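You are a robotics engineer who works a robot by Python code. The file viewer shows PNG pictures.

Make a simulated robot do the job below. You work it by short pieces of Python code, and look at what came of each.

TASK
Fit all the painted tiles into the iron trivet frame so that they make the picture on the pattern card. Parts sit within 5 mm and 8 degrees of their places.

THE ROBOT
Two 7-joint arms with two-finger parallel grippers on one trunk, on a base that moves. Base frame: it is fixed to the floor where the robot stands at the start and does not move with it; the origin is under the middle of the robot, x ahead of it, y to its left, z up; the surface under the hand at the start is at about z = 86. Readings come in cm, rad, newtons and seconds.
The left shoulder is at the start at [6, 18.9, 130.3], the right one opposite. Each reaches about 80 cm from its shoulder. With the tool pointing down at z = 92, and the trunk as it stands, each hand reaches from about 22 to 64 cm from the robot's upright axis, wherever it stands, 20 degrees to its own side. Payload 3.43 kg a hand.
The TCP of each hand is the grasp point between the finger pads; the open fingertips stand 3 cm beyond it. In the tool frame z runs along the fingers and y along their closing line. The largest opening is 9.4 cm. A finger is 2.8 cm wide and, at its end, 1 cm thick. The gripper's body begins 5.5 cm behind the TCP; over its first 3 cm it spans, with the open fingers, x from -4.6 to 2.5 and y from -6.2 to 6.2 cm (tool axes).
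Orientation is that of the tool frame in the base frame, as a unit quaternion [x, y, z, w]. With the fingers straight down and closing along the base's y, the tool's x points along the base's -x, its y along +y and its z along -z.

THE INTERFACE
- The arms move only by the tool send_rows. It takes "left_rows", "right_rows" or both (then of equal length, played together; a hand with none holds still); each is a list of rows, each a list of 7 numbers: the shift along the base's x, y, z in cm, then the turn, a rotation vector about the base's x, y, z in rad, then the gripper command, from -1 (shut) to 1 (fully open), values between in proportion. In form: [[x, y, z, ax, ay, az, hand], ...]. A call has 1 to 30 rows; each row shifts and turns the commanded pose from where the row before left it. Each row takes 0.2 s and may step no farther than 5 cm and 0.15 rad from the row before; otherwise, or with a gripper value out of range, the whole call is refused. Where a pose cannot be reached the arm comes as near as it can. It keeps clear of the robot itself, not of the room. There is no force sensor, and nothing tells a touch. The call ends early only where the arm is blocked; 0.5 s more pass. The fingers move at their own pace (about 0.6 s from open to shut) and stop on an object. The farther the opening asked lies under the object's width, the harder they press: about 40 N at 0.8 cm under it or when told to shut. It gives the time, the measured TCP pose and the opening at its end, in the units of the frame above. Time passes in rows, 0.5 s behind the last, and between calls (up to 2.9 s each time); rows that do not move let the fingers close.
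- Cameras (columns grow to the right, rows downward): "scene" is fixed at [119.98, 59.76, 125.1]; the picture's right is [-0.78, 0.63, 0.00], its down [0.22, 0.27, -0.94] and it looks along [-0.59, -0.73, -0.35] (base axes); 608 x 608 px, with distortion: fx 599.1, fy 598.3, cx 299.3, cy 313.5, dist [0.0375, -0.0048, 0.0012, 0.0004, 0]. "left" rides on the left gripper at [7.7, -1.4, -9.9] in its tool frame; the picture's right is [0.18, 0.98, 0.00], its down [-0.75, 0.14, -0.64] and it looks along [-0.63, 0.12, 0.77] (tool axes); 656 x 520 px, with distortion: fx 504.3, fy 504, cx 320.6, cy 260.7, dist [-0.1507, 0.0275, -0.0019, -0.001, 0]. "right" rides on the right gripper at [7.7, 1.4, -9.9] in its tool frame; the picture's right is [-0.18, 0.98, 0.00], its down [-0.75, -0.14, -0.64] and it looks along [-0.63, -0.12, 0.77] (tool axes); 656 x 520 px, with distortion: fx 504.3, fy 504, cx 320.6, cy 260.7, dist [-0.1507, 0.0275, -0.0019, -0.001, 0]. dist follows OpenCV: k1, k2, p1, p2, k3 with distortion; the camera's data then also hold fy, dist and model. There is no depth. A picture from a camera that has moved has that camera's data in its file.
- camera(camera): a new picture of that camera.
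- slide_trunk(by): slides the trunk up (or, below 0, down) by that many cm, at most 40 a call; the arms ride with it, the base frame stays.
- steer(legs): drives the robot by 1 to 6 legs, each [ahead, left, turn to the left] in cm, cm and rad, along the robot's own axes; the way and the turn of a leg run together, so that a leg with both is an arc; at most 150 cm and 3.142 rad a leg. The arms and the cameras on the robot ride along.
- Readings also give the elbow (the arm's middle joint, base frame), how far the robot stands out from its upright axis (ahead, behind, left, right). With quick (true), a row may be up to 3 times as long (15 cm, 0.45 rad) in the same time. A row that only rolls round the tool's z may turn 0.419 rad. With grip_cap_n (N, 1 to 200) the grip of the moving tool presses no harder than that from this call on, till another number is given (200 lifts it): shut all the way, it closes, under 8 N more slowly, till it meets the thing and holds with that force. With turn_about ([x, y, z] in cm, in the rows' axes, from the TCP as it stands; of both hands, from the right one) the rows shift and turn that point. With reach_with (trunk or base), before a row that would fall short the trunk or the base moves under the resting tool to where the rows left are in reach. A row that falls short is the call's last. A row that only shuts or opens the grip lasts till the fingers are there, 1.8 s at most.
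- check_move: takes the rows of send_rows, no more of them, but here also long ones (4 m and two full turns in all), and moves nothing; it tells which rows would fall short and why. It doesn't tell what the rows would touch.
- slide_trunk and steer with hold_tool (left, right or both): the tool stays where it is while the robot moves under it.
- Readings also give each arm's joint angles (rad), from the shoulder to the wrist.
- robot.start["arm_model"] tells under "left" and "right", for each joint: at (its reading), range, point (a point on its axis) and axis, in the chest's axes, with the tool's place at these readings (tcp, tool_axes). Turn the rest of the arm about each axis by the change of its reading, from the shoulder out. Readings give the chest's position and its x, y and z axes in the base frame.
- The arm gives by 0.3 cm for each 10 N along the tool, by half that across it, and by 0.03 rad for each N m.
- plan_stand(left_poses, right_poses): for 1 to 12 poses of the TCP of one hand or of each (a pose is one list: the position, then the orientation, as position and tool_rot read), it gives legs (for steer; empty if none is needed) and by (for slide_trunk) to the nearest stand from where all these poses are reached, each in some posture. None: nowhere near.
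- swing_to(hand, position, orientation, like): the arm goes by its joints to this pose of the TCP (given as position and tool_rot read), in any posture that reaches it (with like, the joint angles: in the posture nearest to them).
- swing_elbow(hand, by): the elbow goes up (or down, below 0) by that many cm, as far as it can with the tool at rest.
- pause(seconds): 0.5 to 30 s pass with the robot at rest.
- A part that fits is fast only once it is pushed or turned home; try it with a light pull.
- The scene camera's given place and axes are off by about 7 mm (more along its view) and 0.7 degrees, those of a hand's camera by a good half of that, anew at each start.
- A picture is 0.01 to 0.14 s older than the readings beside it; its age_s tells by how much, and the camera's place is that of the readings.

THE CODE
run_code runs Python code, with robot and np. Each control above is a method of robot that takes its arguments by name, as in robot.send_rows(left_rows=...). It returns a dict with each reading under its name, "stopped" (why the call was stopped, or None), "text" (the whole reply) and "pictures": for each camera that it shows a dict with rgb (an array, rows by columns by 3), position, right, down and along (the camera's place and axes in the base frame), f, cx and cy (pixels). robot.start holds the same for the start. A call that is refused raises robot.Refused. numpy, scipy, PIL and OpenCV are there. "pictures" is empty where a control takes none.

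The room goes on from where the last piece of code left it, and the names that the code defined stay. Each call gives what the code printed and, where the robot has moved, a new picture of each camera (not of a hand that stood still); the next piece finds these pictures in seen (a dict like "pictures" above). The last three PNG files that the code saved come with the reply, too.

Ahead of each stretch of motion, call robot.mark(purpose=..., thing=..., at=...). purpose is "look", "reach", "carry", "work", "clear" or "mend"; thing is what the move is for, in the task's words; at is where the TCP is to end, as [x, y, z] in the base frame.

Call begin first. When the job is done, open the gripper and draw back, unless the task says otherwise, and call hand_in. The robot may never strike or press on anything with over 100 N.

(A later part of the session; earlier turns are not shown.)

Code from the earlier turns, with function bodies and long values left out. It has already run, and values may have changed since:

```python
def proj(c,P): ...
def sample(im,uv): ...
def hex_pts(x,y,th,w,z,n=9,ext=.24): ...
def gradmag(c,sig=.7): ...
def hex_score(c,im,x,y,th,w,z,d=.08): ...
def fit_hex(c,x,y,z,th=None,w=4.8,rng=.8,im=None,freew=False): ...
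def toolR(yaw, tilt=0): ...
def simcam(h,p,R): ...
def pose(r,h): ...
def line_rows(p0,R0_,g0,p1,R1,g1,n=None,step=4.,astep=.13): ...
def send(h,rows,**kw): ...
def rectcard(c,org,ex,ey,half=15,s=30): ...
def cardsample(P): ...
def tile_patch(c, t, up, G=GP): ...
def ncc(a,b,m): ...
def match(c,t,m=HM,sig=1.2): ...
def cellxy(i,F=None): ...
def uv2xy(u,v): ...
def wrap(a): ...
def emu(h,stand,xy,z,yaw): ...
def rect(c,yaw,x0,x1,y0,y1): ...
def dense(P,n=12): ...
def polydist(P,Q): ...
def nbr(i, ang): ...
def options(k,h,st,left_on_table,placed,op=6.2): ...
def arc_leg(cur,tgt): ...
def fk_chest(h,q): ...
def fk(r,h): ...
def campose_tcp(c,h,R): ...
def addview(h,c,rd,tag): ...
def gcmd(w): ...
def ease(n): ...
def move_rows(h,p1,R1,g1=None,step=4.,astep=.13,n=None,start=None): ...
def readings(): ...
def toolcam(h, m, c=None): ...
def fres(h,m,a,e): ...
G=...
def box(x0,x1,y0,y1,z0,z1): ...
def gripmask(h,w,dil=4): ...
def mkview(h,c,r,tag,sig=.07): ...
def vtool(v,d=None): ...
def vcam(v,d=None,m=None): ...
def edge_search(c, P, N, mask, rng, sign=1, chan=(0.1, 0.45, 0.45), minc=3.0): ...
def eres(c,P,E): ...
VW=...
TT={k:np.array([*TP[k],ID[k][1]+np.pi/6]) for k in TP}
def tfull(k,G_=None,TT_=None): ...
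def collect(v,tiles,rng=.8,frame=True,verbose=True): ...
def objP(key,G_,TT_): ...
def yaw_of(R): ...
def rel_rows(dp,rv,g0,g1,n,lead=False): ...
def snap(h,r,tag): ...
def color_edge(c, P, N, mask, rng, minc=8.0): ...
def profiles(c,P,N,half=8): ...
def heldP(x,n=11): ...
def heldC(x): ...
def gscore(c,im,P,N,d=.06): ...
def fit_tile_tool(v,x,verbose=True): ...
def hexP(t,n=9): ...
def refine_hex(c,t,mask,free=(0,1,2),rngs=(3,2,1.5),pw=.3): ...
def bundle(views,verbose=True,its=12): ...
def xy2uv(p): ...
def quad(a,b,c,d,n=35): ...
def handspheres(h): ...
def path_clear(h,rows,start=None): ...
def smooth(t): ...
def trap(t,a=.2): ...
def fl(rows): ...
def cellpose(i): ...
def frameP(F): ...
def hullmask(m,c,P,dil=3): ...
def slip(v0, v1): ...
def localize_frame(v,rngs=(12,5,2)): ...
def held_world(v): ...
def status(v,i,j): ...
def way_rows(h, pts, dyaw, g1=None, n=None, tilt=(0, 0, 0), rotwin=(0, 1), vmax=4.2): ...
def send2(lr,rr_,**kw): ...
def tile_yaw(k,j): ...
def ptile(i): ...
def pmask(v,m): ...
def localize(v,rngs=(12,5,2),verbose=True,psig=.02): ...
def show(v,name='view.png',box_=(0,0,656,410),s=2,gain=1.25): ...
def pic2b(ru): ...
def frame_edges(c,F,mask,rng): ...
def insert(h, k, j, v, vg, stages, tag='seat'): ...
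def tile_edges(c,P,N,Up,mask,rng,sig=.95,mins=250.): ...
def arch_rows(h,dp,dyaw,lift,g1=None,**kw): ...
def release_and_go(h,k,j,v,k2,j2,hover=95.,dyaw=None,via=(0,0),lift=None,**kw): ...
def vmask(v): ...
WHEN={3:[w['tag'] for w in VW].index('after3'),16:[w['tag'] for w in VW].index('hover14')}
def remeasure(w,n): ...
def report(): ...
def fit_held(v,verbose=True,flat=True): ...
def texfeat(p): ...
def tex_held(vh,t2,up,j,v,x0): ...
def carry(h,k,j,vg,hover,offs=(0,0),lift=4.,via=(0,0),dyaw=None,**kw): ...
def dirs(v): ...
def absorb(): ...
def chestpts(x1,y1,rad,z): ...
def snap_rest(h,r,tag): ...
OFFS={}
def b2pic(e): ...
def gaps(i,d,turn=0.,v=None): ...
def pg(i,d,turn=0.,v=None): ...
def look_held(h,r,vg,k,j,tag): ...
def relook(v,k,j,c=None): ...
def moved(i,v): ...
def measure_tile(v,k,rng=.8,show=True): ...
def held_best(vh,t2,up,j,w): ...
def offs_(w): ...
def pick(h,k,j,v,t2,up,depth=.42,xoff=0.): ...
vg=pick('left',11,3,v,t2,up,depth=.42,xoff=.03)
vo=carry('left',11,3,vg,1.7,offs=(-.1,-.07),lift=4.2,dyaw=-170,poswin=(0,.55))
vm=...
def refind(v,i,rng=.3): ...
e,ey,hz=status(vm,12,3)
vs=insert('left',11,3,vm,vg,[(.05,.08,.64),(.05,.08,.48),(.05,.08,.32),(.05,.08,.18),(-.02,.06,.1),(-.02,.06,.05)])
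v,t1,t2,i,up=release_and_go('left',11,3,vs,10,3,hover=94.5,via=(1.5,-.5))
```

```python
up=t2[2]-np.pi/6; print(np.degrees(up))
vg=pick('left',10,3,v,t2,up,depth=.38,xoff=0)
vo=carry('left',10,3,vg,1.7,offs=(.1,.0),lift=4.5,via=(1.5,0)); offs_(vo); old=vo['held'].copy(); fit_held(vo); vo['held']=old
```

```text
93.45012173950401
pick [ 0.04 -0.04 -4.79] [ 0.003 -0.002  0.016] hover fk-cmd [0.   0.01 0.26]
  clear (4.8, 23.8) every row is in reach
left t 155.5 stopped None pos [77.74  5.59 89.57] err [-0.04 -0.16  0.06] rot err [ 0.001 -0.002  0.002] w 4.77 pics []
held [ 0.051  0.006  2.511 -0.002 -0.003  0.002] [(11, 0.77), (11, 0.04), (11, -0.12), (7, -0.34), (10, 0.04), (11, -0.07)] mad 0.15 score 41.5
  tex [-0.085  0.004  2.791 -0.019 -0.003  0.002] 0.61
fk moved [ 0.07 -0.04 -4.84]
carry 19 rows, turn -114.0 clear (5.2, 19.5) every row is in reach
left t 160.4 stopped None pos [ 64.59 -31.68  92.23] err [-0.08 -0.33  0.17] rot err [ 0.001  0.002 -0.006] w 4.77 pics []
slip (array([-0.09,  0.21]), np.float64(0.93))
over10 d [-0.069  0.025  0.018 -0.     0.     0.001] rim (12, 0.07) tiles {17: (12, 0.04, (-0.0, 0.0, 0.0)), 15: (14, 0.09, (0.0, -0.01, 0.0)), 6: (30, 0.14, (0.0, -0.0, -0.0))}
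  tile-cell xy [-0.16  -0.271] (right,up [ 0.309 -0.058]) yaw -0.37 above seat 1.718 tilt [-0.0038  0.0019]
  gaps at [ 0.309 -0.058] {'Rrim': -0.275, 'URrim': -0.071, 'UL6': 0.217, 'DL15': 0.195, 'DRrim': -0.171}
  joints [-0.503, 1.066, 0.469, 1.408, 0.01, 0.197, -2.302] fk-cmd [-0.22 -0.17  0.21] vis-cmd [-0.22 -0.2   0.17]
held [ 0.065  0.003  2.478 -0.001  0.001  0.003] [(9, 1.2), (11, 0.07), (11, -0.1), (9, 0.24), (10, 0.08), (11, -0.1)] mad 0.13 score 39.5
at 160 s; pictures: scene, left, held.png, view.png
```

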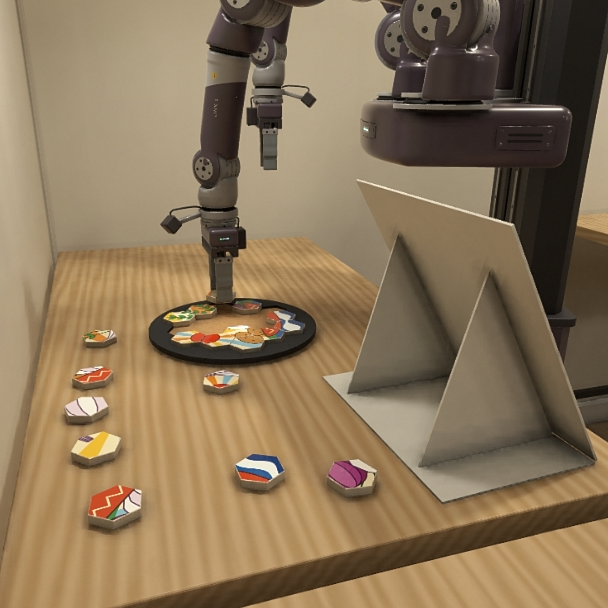

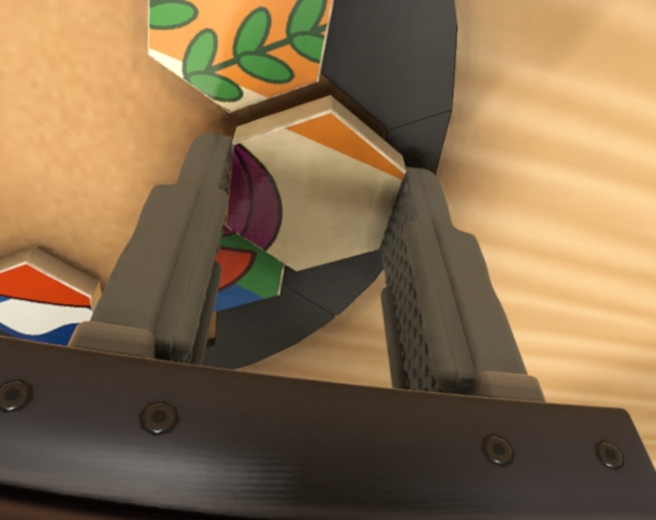

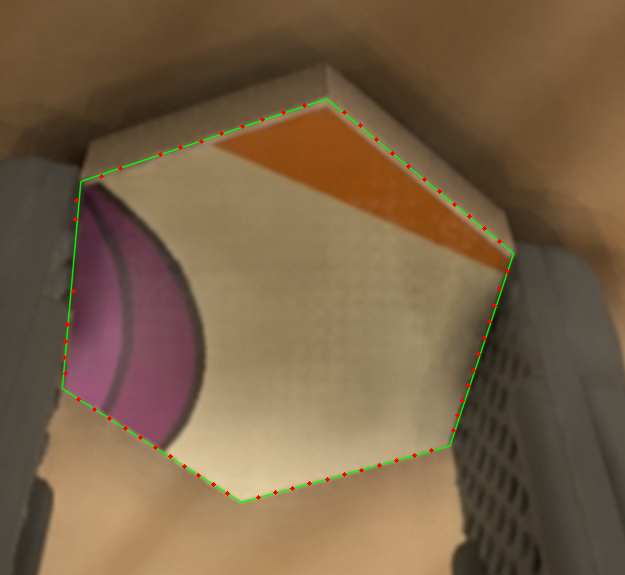

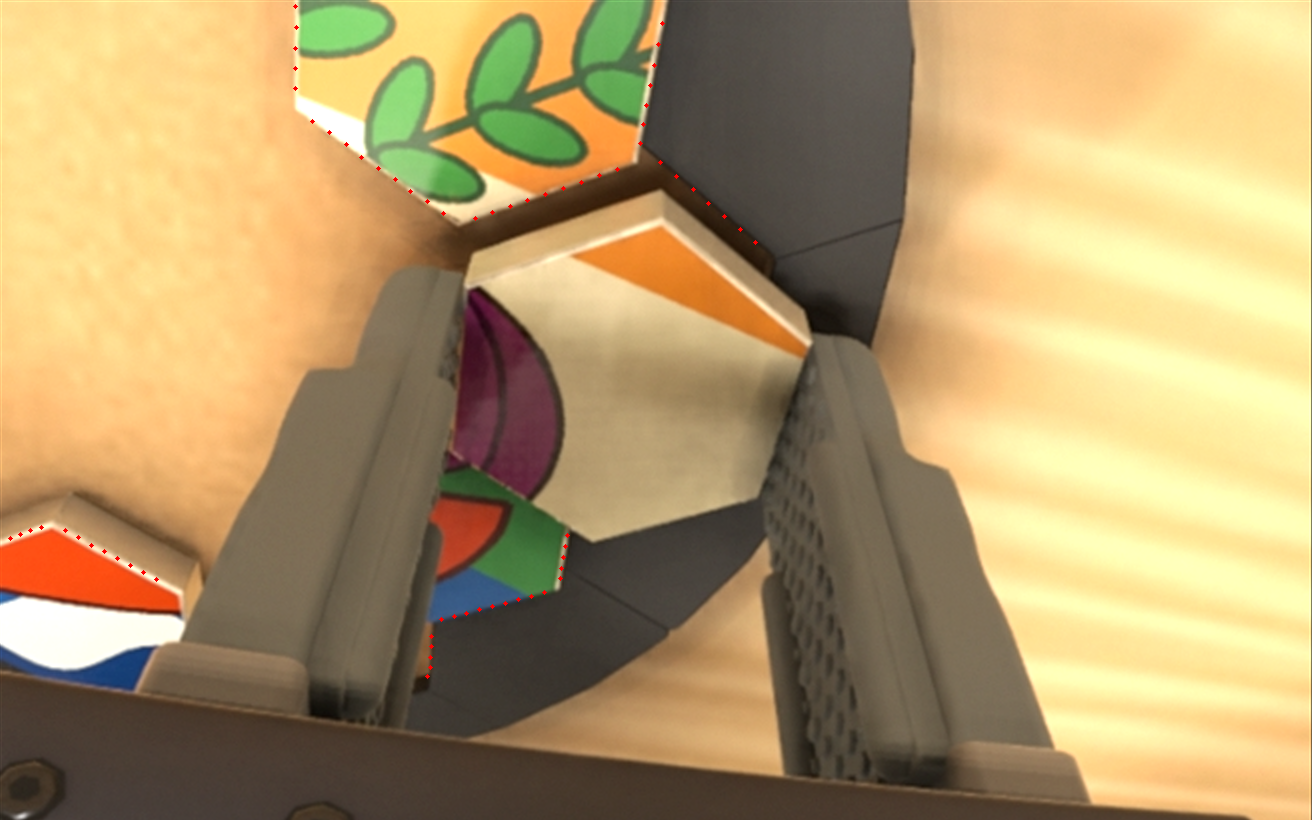

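```python
vm=insert('left',10,3,vo,vg,[(.27,-.06,1.35),(.22,-.06,1.05),(.18,-.06,.85),(.08,-.05,.76),(-.02,-.035,.68)],tag='mid'); offs_(vm)
```

```text
tile-cell xy [-0.16  -0.271] (right,up [ 0.309 -0.058]) yaw -0.37 above seat 1.718 tilt [-0.0038  0.0019]
left t 162.4 stopped None pos [ 64.63 -31.13  91.19] err [-0.17 -0.09  0.17] rot err [ 0.003  0.    -0.004] w 4.77 pics []
slip (array([-0.16,  0.16]), np.float64(0.93))
mid10 d [-0.013 -0.087  0.026 -0.001 -0.001 -0.002] rim (12, 0.06) tiles {17: (10, 0.05, (-0.01, 0.0, -0.0)), 15: (17, 0.06, (-0.01, -0.02, 0.0)), 6: (22, 0.13, (0.08, 0.01, -0.0))}
  tile-cell xy [0.035 0.142] (right,up [-0.145 -0.016]) yaw -0.14 above seat 0.740 tilt [-0.0002  0.004 ]
  gaps at [-0.145 -0.016] {'Rrim': 0.185, 'URrim': 0.126, 'UL6': 0.031, 'DL15': 0.014, 'DRrim': 0.099}
  commanded [ 0.134  0.302 -1.038] moved [ 0.195  0.413 -0.978] fk [ 0.155  0.536 -1.005]
  joints [-0.496, 1.091, 0.475, 1.396, -0.007, 0.18, -2.286] fk-cmd [-0.2   0.07  0.25] vis-cmd [-0.17 -0.1   0.23]
at 162 s; pictures: scene, left, view.png
```

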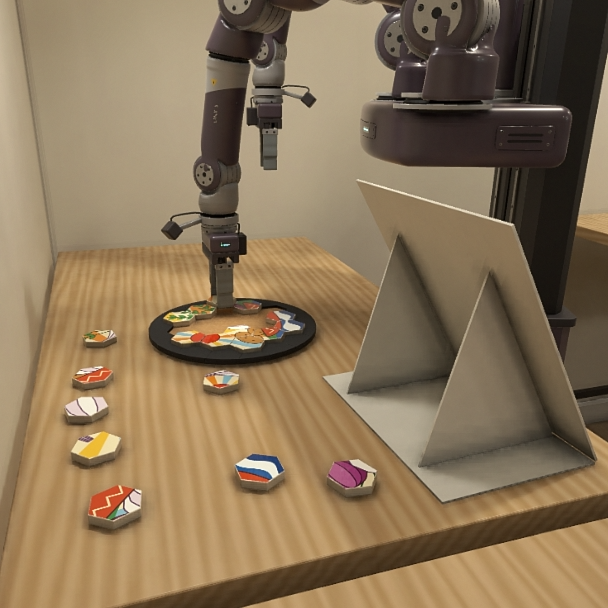

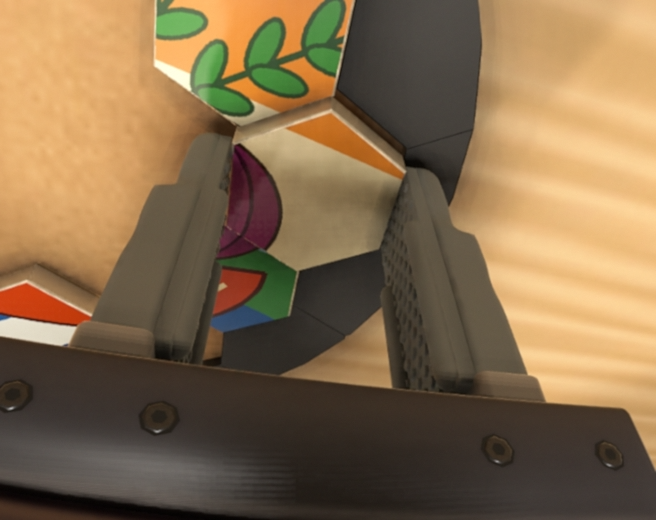

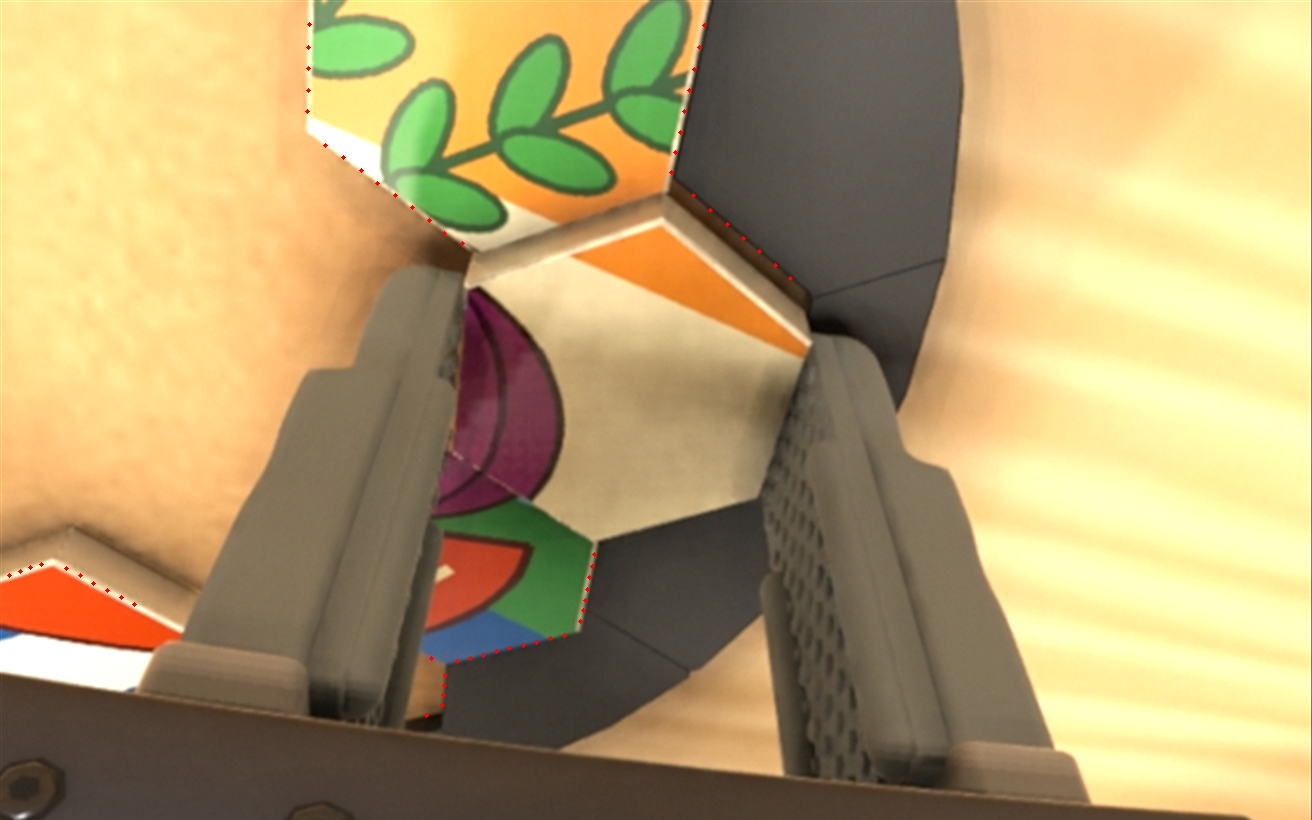

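```python
moved(6,vm); TT[('p',6)]=vm['pt'][6][0][:3].copy()
vs=insert('left',10,3,vm,vg,[(-.11,0,.56),(-.11,0,.36),(-.11,0,.18),(-.02,0,.12),(.08,0,.1),(.08,0,.06)]); offs_(vs)
```

```text
tile-cell xy [0.035 0.142] (right,up [-0.145 -0.016]) yaw -0.14 above seat 0.740 tilt [-0.0002  0.004 ]
left t 163.7 stopped None pos [ 64.68 -31.26  90.51] err [-0.06  0.    0.17] rot err [ 0.003  0.    -0.007] w 4.77 pics []
slip (array([-0.19,  0.15]), np.float64(0.93))
seat10 d [-0.062 -0.075  0.057 -0.001 -0.004 -0.001] rim (1, 0.11) tiles {17: (9, 0.12, (0.0, 0.01, 0.0)), 15: (19, 0.05, (-0.01, -0.01, -0.0)), 6: (22, 0.21, (0.02, 0.01, -0.0))}
  tile-cell xy [ 0.088 -0.005] (right,up [-0.025  0.084]) yaw -0.02 above seat 0.121 tilt [0.0031 0.0031]
  gaps at [-0.025  0.084] {'Rrim': 0.068, 'URrim': -0.018, 'UL6': 0.016, 'DL15': 0.168, 'DRrim': 0.128}
  commanded [-0.062 -0.217 -0.68 ] moved [ 0.053 -0.147 -0.618] fk [ 0.087 -0.199 -0.645]
  joints [-0.496, 1.117, 0.469, 1.372, -0.009, 0.183, -2.283] fk-cmd [-0.05  0.08  0.28] vis-cmd [-0.06 -0.03  0.29]
at 164 s; pictures: scene, left, view.png
```

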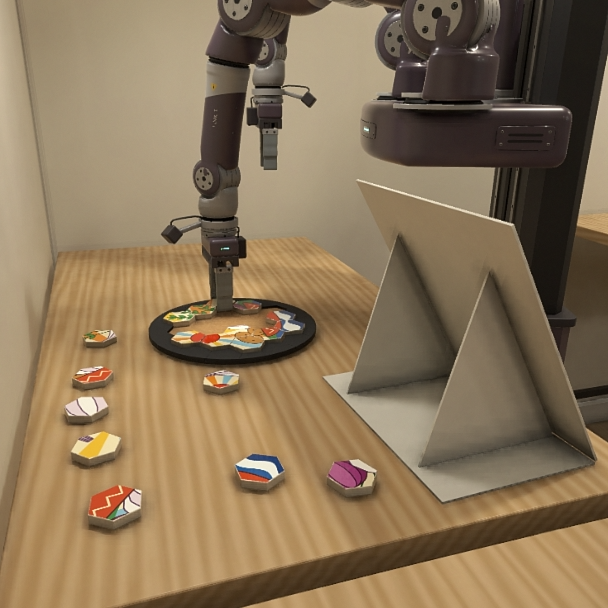

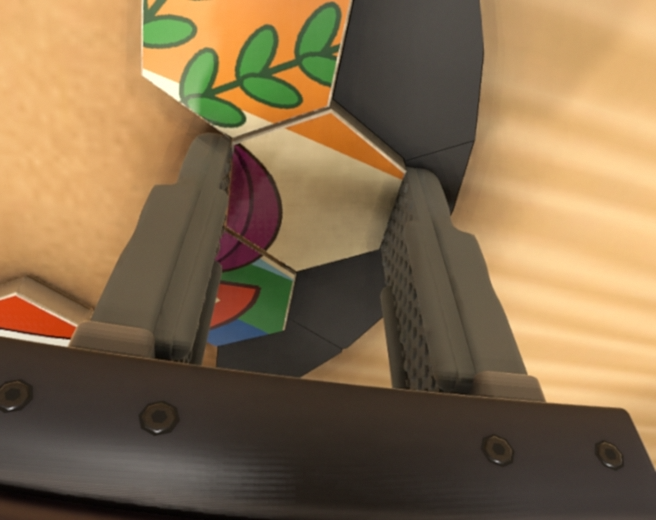

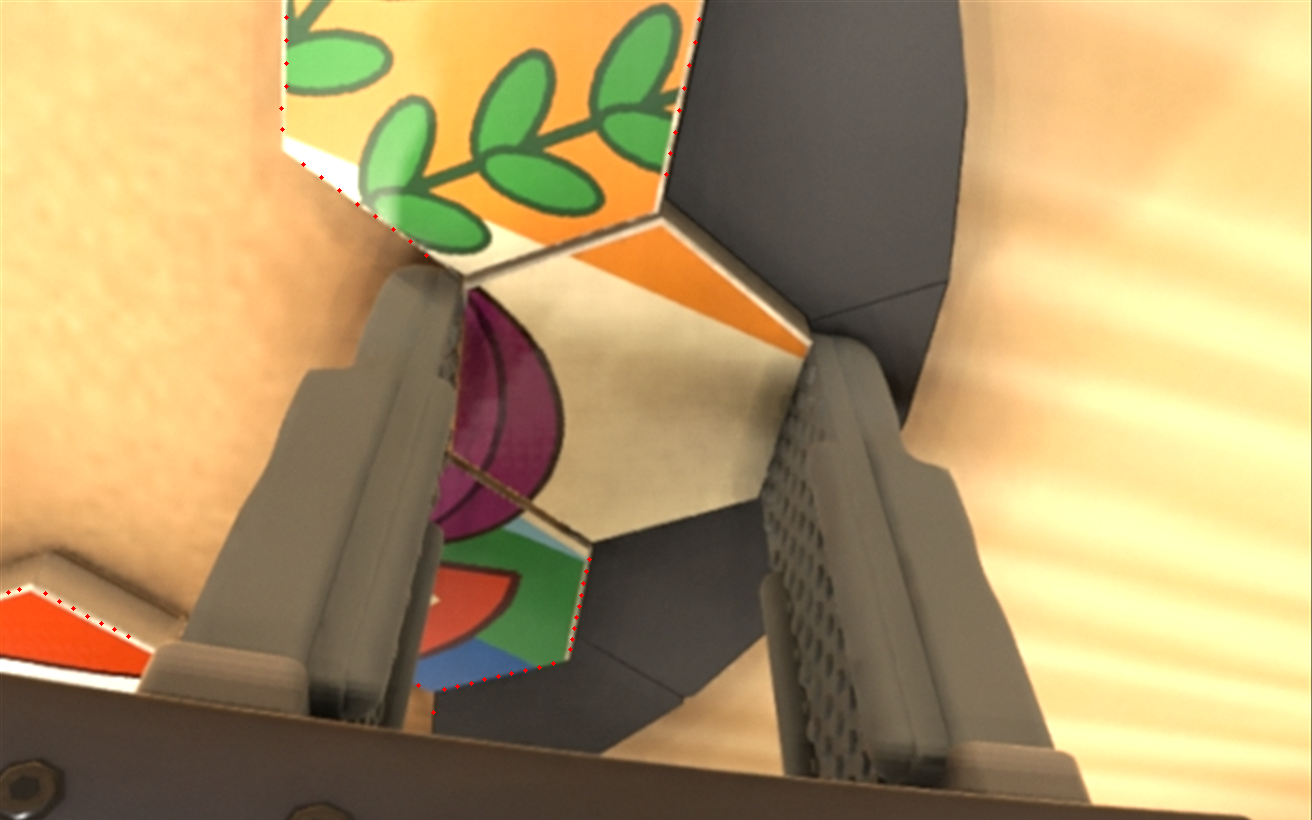

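```python
v,t1,t2,i,up=release_and_go('left',10,3,vs,6,-1,hover=94.5,via=(2.5,-1)); WHEN[11]=len(VW)-1; print(v['r']['left_joint angles'],v['r']['left_elbow'])
assert i==18 and abs(wrap(up-tile_yaw(6,0)))<.2
vg=pick('left',6,-1,v,t2,up,depth=.38,xoff=0)
vo=carry('left',6,-1,vg,1.7,offs=(.07,-.12),lift=4.5,via=(4,-2)); offs_(vo); old=vo['held'].copy(); fit_held(vo); vo['held']=old
```

```text
go 23 rows, turn 151.0 clear (11.1, 16.2) every row is in reach
left t 164.7 stopped None pos [ 64.73 -31.39  91.25] err [-0.01 -0.13  0.11] rot err [ 0.005 -0.    -0.007] w 5.94 pics []
left t 170.3 stopped None pos [88.5  14.33 94.33] err [-0.09 -0.19  0.12] rot err [ 0.001  0.004 -0.006] w 5.94 pics []
t6 at [88.39 14.45] moved [-0.14 -0.04] mad 0.49 53 | free z [88.43 14.41] 87.04 0.07 | match c 18 0.98 next 0.73 up 10.7 was 10.7
[0.958, 0.915, 0.623, 1.347, -0.002, 0.258, -1.108] [78.47, 11.8, 140.15]
pick [ 0.06  0.01 -4.64] [ 0.    -0.002 -0.004] hover fk-cmd [-0.3  -0.08  0.17]
  clear (9.8, 17.1) every row is in reach
left t 173.1 stopped None pos [88.57 14.34 89.68] err [-0.08 -0.19  0.11] rot err [ 0.002  0.004 -0.007] w 4.75 pics []
held [ 0.022  0.007  2.566 -0.003  0.001  0.002] [(11, -0.4), (11, 0.15), (11, -0.14), (9, -0.32), (11, 0.11), (11, -0.07)] mad 0.18 score 43.5
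  tex [-0.004  0.02   2.631 -0.     0.001  0.002] 0.91
fk moved [ 0.05 -0.01 -4.63]
carry 20 rows, turn -31.0 clear (8.0, 17.0) every row is in reach
left t 178.2 stopped None pos [ 58.28 -23.65  92.22] err [-0.1   0.09  0.08] rot err [-0.002  0.002 -0.009] w 4.75 pics []
slip (array([-0.14,  0.28]), np.float64(0.96))
over6 d [-0.041  0.031 -0.023  0.001  0.001 -0.002] rim (9, 0.05) tiles {16: (8, 0.05, (-0.0, 0.01, -0.0)), 17: (38, 0.08, (0.01, 0.01, -0.0)), 15: (17, 0.11, (-0.01, 0.0, -0.0)), 8: (10, 0.13, (-0.02, -0.02, 0.0)), 2: (29, 0.18, (0.01, 0.02, 0.01)), 11: (15, 0.13, (-0.0, -0.01, 0.0))}
  tile-cell xy [-0.141  0.074] (right,up [-0.021 -0.158]) yaw -0.07 above seat 1.680 tilt [ 0.0001 -0.0043]
  gaps at [-0.021 -0.158] {'Rrim': 0.062, 'UR15': 0.203, 'L17': 0.084, 'DLrim': -0.106, 'DRrim': -0.085}
  joints [-0.609, 0.579, 1.237, 1.23, -0.024, 0.087, -0.058] fk-cmd [-0.1  -0.08  0.25] vis-cmd [-0.17 -0.01  0.14]
held [ 0.038 -0.003  2.526 -0.     0.007  0.005] [(8, -0.46), (10, 0.31), (11, -0.16), (7, -0.55), (11, 0.06), (6, -0.17)] mad 0.19 score 33.2
at 178 s; pictures: scene, left, tile.png, held.png, view.png
```

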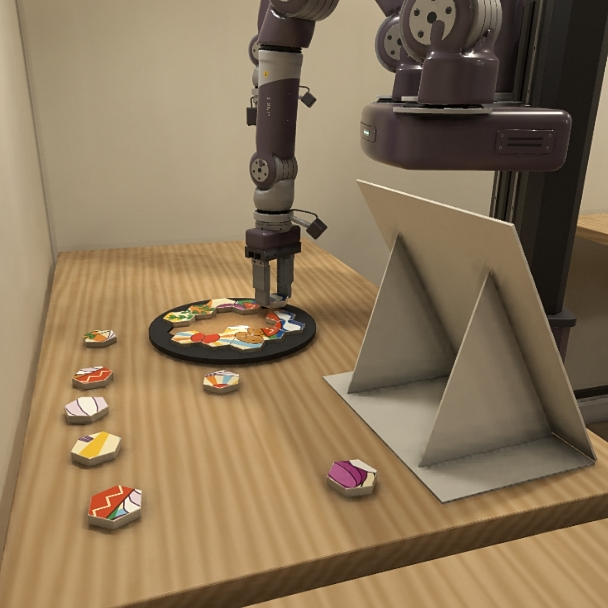

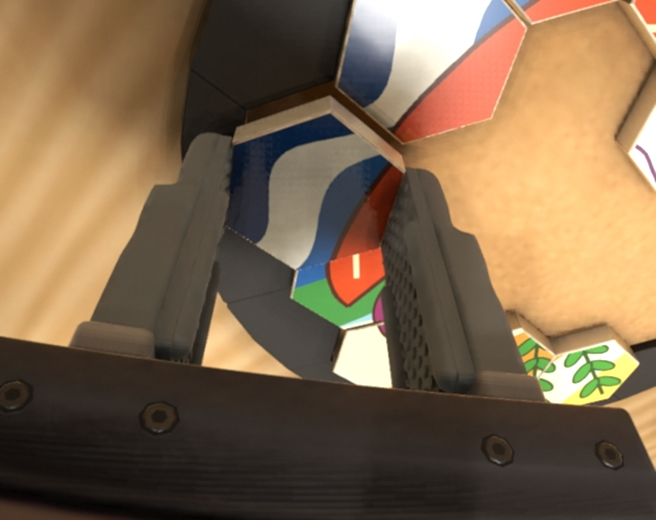

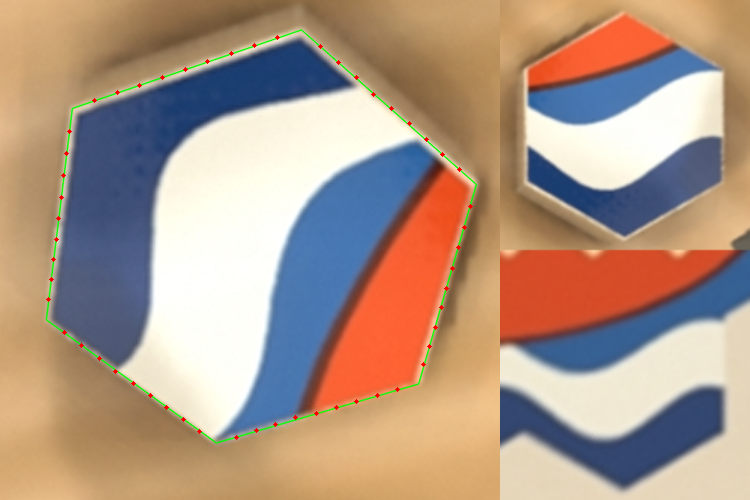

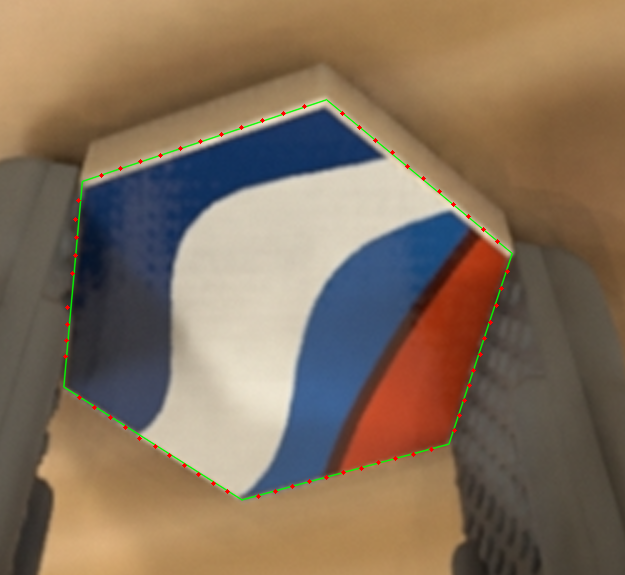

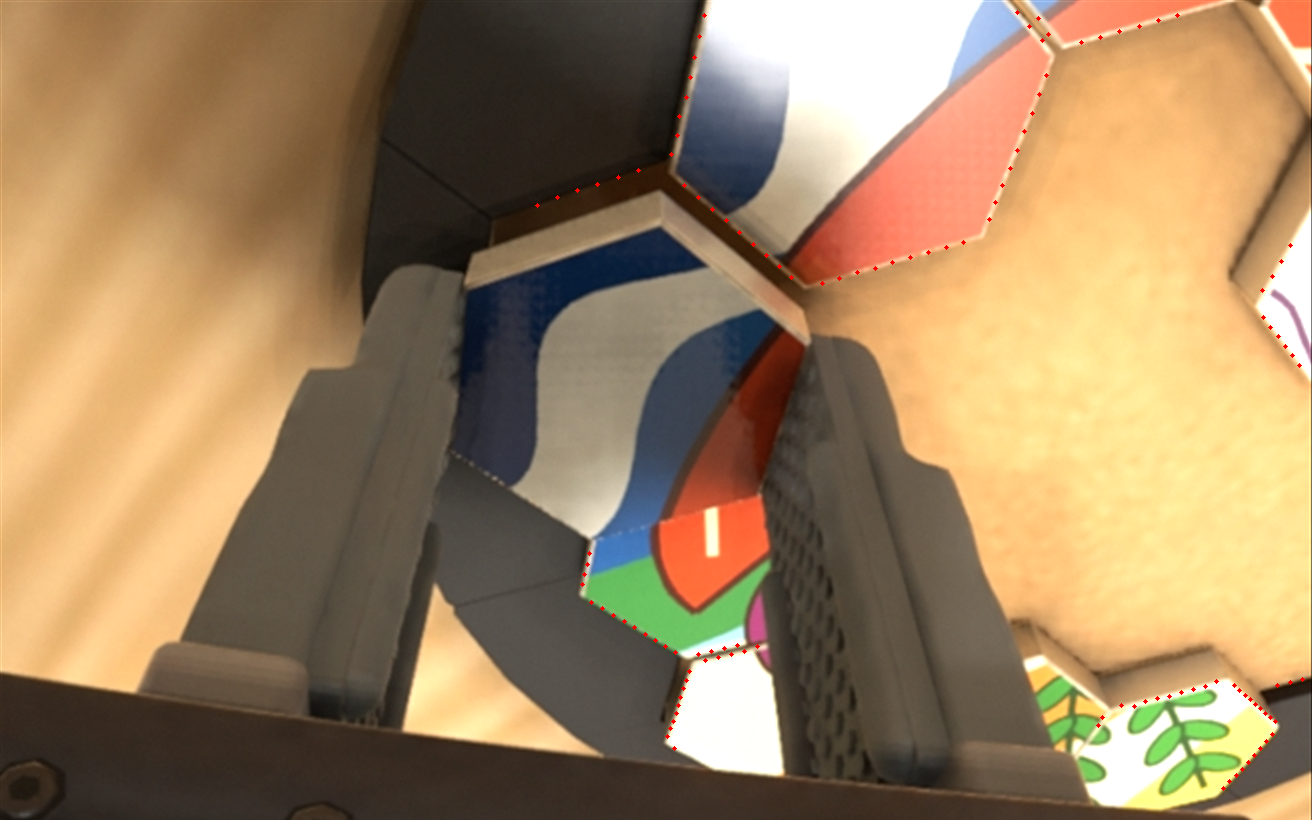

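```python
vm=insert('left',6,-1,vo,vg,[(.06,-.18,1.4),(.06,-.18,1.08),(.06,-.17,.85),(.01,-.08,.76),(-.04,.02,.68)],tag='mid'); offs_(vm)
```

```text
tile-cell xy [-0.141  0.074] (right,up [-0.021 -0.158]) yaw -0.07 above seat 1.680 tilt [ 0.0001 -0.0043]
left t 179.4 stopped None pos [ 58.41 -23.88  91.17] err [-0.14 -0.1   0.03] rot err [-0.002  0.002 -0.01 ] w 4.75 pics []
slip (array([-0.15,  0.27]), np.float64(0.96))
mid6 d [ 0.004  0.047  0.054  0.     0.    -0.001] rim (8, 0.03) tiles {16: (10, 0.05, (0.0, 0.01, 0.0)), 17: (29, 0.11, (0.0, -0.01, -0.01)), 15: (21, 0.05, (-0.02, -0.0, -0.0)), 6: (6, 0.28, (0.01, 0.03, 0.0)), 2: (25, 0.17, (0.0, 0.0, 0.0)), 11: (11, 0.21, (-0.02, -0.01, 0.0))}
  tile-cell xy [-0.017 -0.039] (right,up [ 0.042 -0.003]) yaw -0.07 above seat 0.671 tilt [ 0.0008 -0.0032]
  gaps at [ 0.042 -0.003] {'Rrim': -0.001, 'UR15': 0.029, 'L17': 0.128, 'DLrim': 0.06, 'DRrim': 0.018}
  commanded [ 0.174 -0.043 -1.   ] moved [ 0.124 -0.112 -1.009] fk [ 0.074 -0.011 -1.053]
  joints [-0.607, 0.625, 1.232, 1.197, -0.028, 0.082, -0.058] fk-cmd [-0.2  -0.04  0.2 ] vis-cmd [-0.22 -0.08  0.13]
at 179 s; pictures: scene, left, view.png
```

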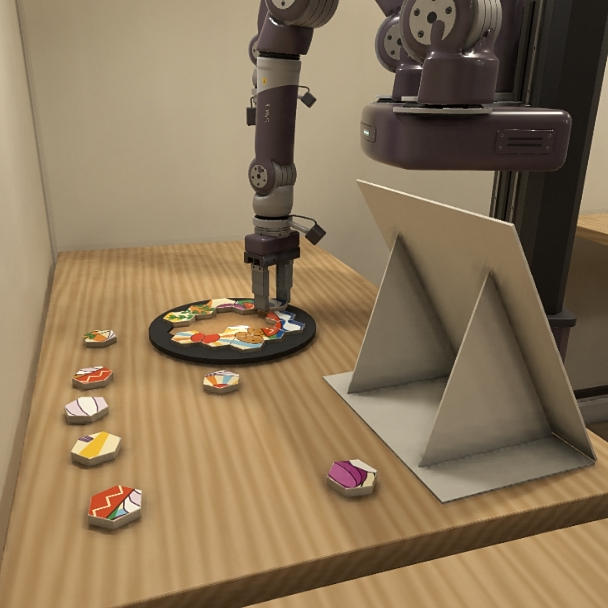

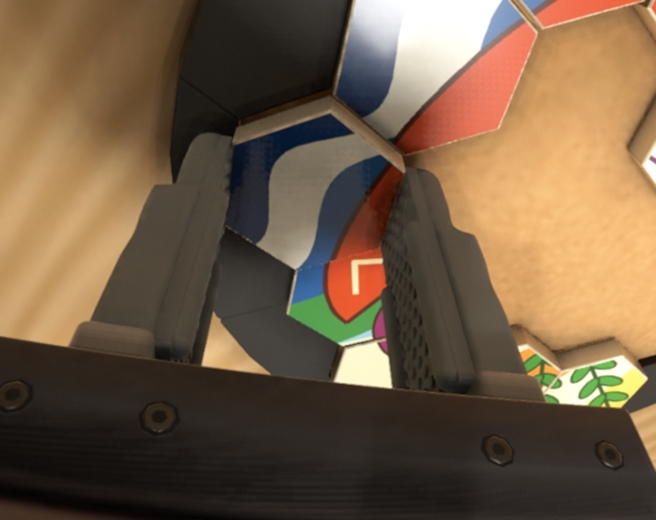

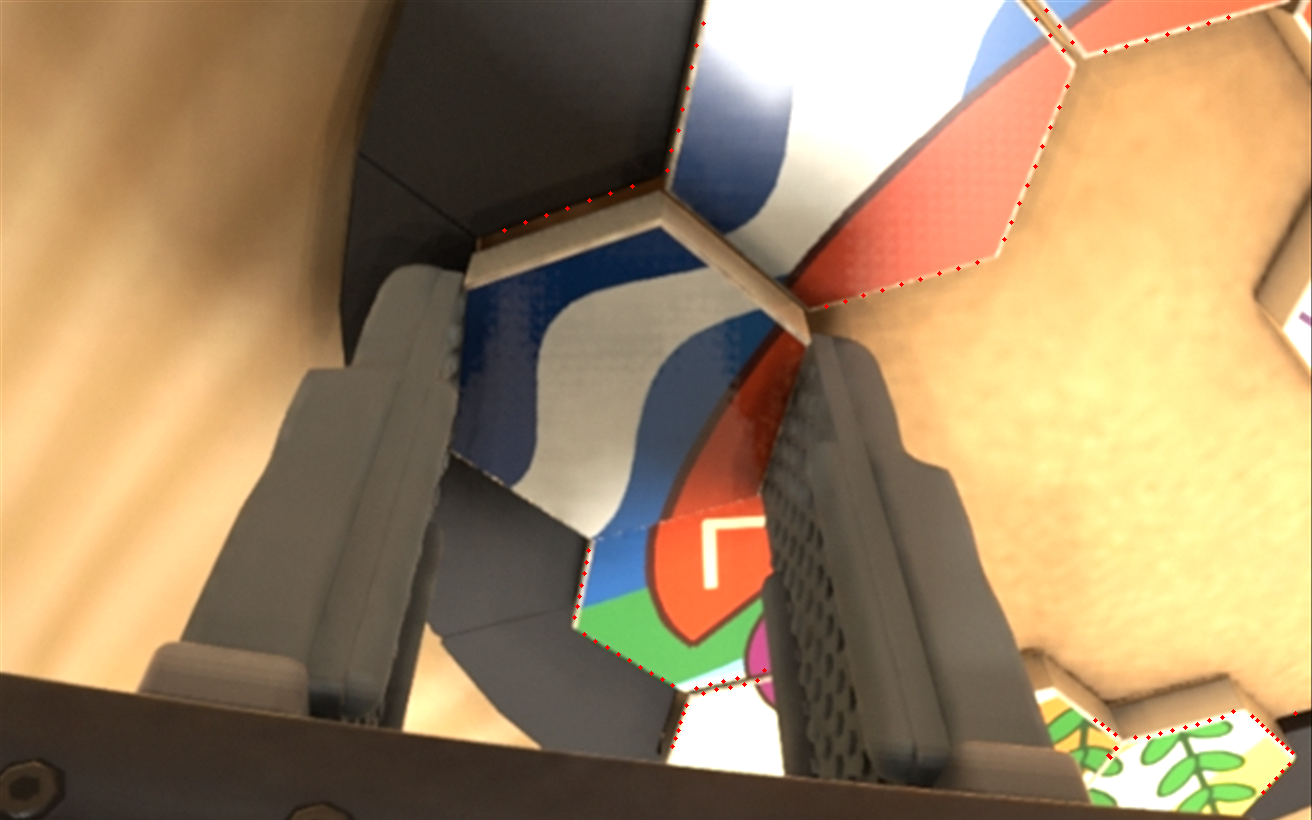

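```python
vs=insert('left',6,-1,vm,vg,[(-.03,.05,.64),(-.07,.08,.56),(-.07,.08,.37),(-.07,.08,.18),(0,0,.12),(.05,-.09,.1),(.05,-.09,.06)]); offs_(vs)
```

```text
tile-cell xy [-0.017 -0.039] (right,up [ 0.042 -0.003]) yaw -0.07 above seat 0.671 tilt [ 0.0008 -0.0032]
left t 181.1 stopped None pos [ 58.42 -23.92  90.57] err [-0.05 -0.16  0.04] rot err [-0.003  0.    -0.011] w 4.75 pics []
slip (array([-0.13,  0.29]), np.float64(0.96))
seat6 d [-0.024  0.003  0.063  0.002 -0.     0.001] rim (1, 0.05) tiles {16: (12, 0.03, (-0.0, -0.0, -0.0)), 17: (29, 0.09, (0.06, 0.03, -0.0)), 15: (22, 0.08, (-0.01, -0.02, 0.0)), 6: (7, 0.25, (0.01, 0.02, 0.0)), 2: (23, 0.16, (-0.01, 0.0, 0.0)), 11: (9, 0.28, (-0.02, -0.02, 0.0))}
  tile-cell xy [ 0.    -0.034] (right,up [0.032 0.012]) yaw 0.00 above seat 0.117 tilt [ 0.0024 -0.0033]
  gaps at [0.032 0.012] {'Rrim': 0.011, 'UR15': 0.043, 'L17': 0.178, 'DLrim': 0.07, 'DRrim': 0.037}
  commanded [-0.085  0.022 -0.611] moved [ 0.017  0.004 -0.554] fk [ 0.026  0.041 -0.542]
  joints [-0.606, 0.646, 1.232, 1.183, -0.035, 0.073, -0.052] fk-cmd [-0.09 -0.03  0.27] vis-cmd [-0.12 -0.1   0.19]
at 181 s; pictures: scene, left, view.png
```

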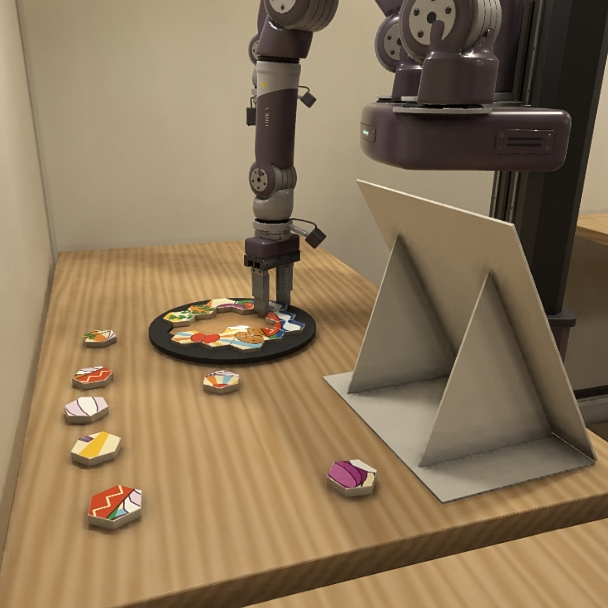

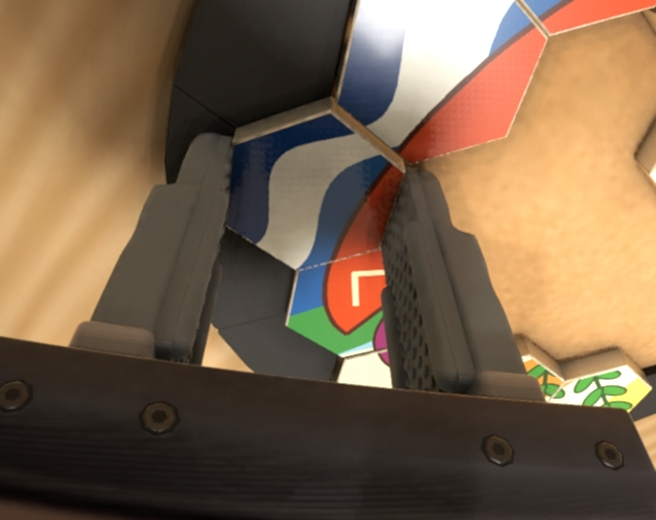

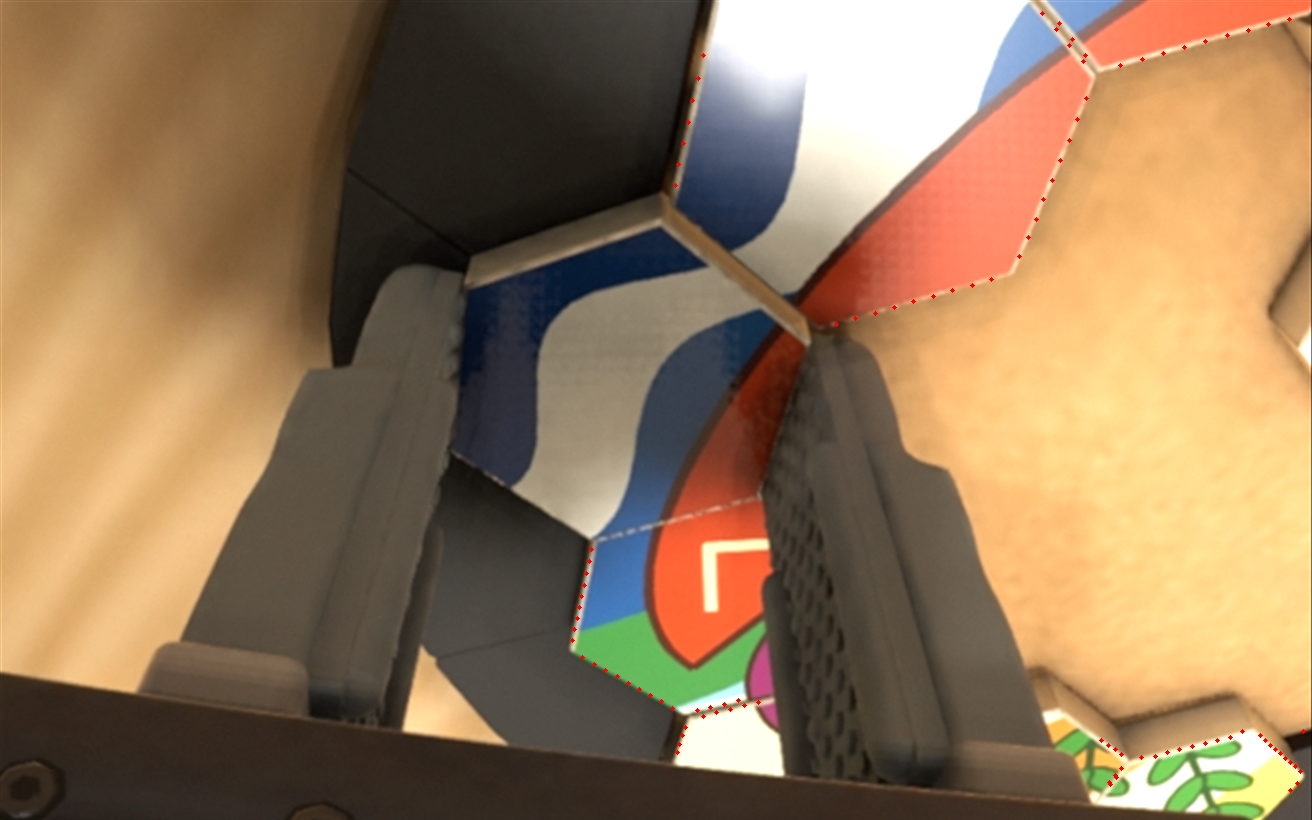

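```python
moved(17,vs); TT[('p',17)]=vs['pt'][17][0][:3].copy()
v,t1,t2,i,up=release_and_go('left',6,-1,vs,2,-2,hover=94.5,via=(2,-2)); WHEN[18]=len(VW)-1; print(v['r']['left_joint angles'],v['r']['left_elbow'],v['r']['chest position'])
```

```text
go 18 rows, turn 73.0 clear (13.4, 2.0) every row is in reach
left t 182.1 stopped None pos [ 58.33 -23.96  91.57] err [-0.14 -0.2   0.24] rot err [-0.     0.    -0.004] w 5.94 pics []
left t 186.5 stopped None pos [100.45  -0.48  94.44] err [ 0.03 -0.02  0.13] rot err [ 0.009 -0.002 -0.01 ] w 5.94 pics []
t2 at [100.46  -0.57] moved [ 0.16 -0.02] mad 0.17 54 | free z [100.45  -0.57] 87.21 0.15 | match c 1 0.92 next 0.66 up 112.4 was 112.6
[0.597, 1.152, 0.62, 0.656, -0.012, 0.71, -0.014] [79.7, 1.6, 133.32] [34.2, -5.97, 133.43]
at 187 s; pictures: scene, left, tile.png
```

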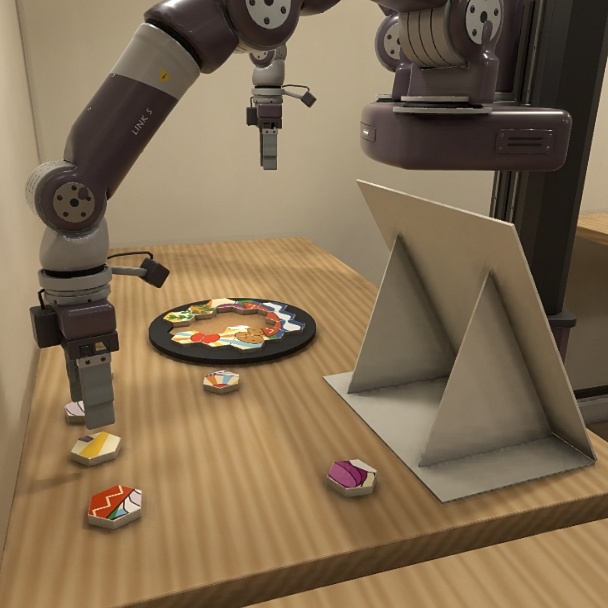

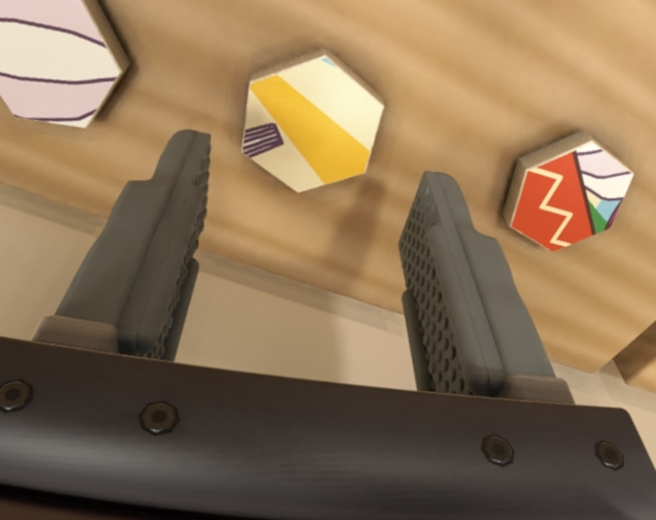

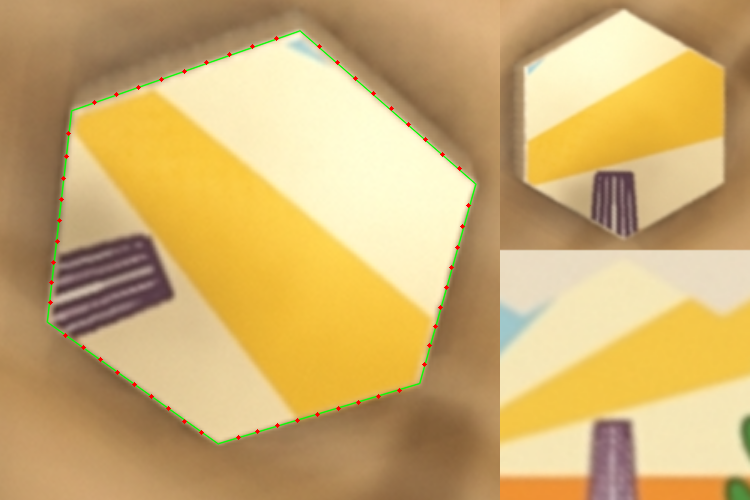

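```python
assert i==1
OFFS['left']=np.array([-.13,-.06,.15])
vg=pick('left',2,-2,v,t2,up,depth=.38,xoff=0)
vo=carry('left',2,-2,vg,1.45,offs=(.03,-.1),lift=4.2,poswin=(0,.7)); offs_(vo); old=vo['held'].copy(); fit_held(vo); vo['held']=old
```

```text
pick [ 0.04 -0.03 -4.69] [-0.008  0.003 -0.002] hover fk-cmd [-0.02 -0.09  0.28]
  clear (25.0, 1.9) every row is in reach
left t 189.3 stopped None pos [100.4   -0.47  89.71] err [-0.06  0.02  0.09] rot err [-0.001  0.    -0.005] w 4.73 pics []
held [-0.121 -0.001  2.517 -0.    -0.001 -0.007] [(5, 1.03), (11, 0.11), (10, -0.17), (3, -0.12), (11, 0.21), (11, -0.19)] mad 0.2 score 37.8
  tex [-0.199 -0.004  2.652 -0.008 -0.001 -0.007] 0.84
fk moved [-0.19  0.1  -4.83]
carry 22 rows, turn -133.0 clear (18.5, 1.9) every row is in reach
left t 195.3 stopped None pos [ 76.04 -25.06  91.95] err [-0.02 -0.19  0.13] rot err [ 0.004  0.001 -0.004] w 4.73 pics []
slip (array([ 0.05, -0.22]), np.float64(0.91))
over2 d [-0.043 -0.043  0.025  0.     0.002 -0.001] rim (2, 0.1) tiles {3: (22, 0.23, (-0.0, -0.0, -0.0)), 6: (36, 0.24, (0.01, 0.01, 0.0)), 8: (27, 0.29, (-0.05, -0.03, -0.01)), 2: (14, 0.61, (-0.03, 0.03, -0.0)), 0: (31, 0.15, (0.02, -0.0, 0.0))}
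  tile-cell xy [-0.055 -0.065] (right,up [ 0.08  -0.029]) yaw 0.07 above seat 1.516 tilt [-0.002  0.002]
  gaps at [ 0.08  -0.029] {'R2': 0.003, 'URrim': 0.026, 'ULrim': 0.106, 'L0': 0.133}
  joints [-0.162, 0.824, 1.018, 0.932, -0.007, 0.374, -1.569] fk-cmd [ 0.03 -0.01  0.21] vis-cmd [-0.07 -0.15  0.22]
held [-0.145 -0.003  2.557 -0.    -0.003 -0.007] [(4, 0.78), (10, -0.08), (10, -0.07), (4, 0.09), (3, 0.13), (9, -0.07)] mad 0.18 score 26.3
at 195 s; pictures: scene, left, held.png, view.png
```

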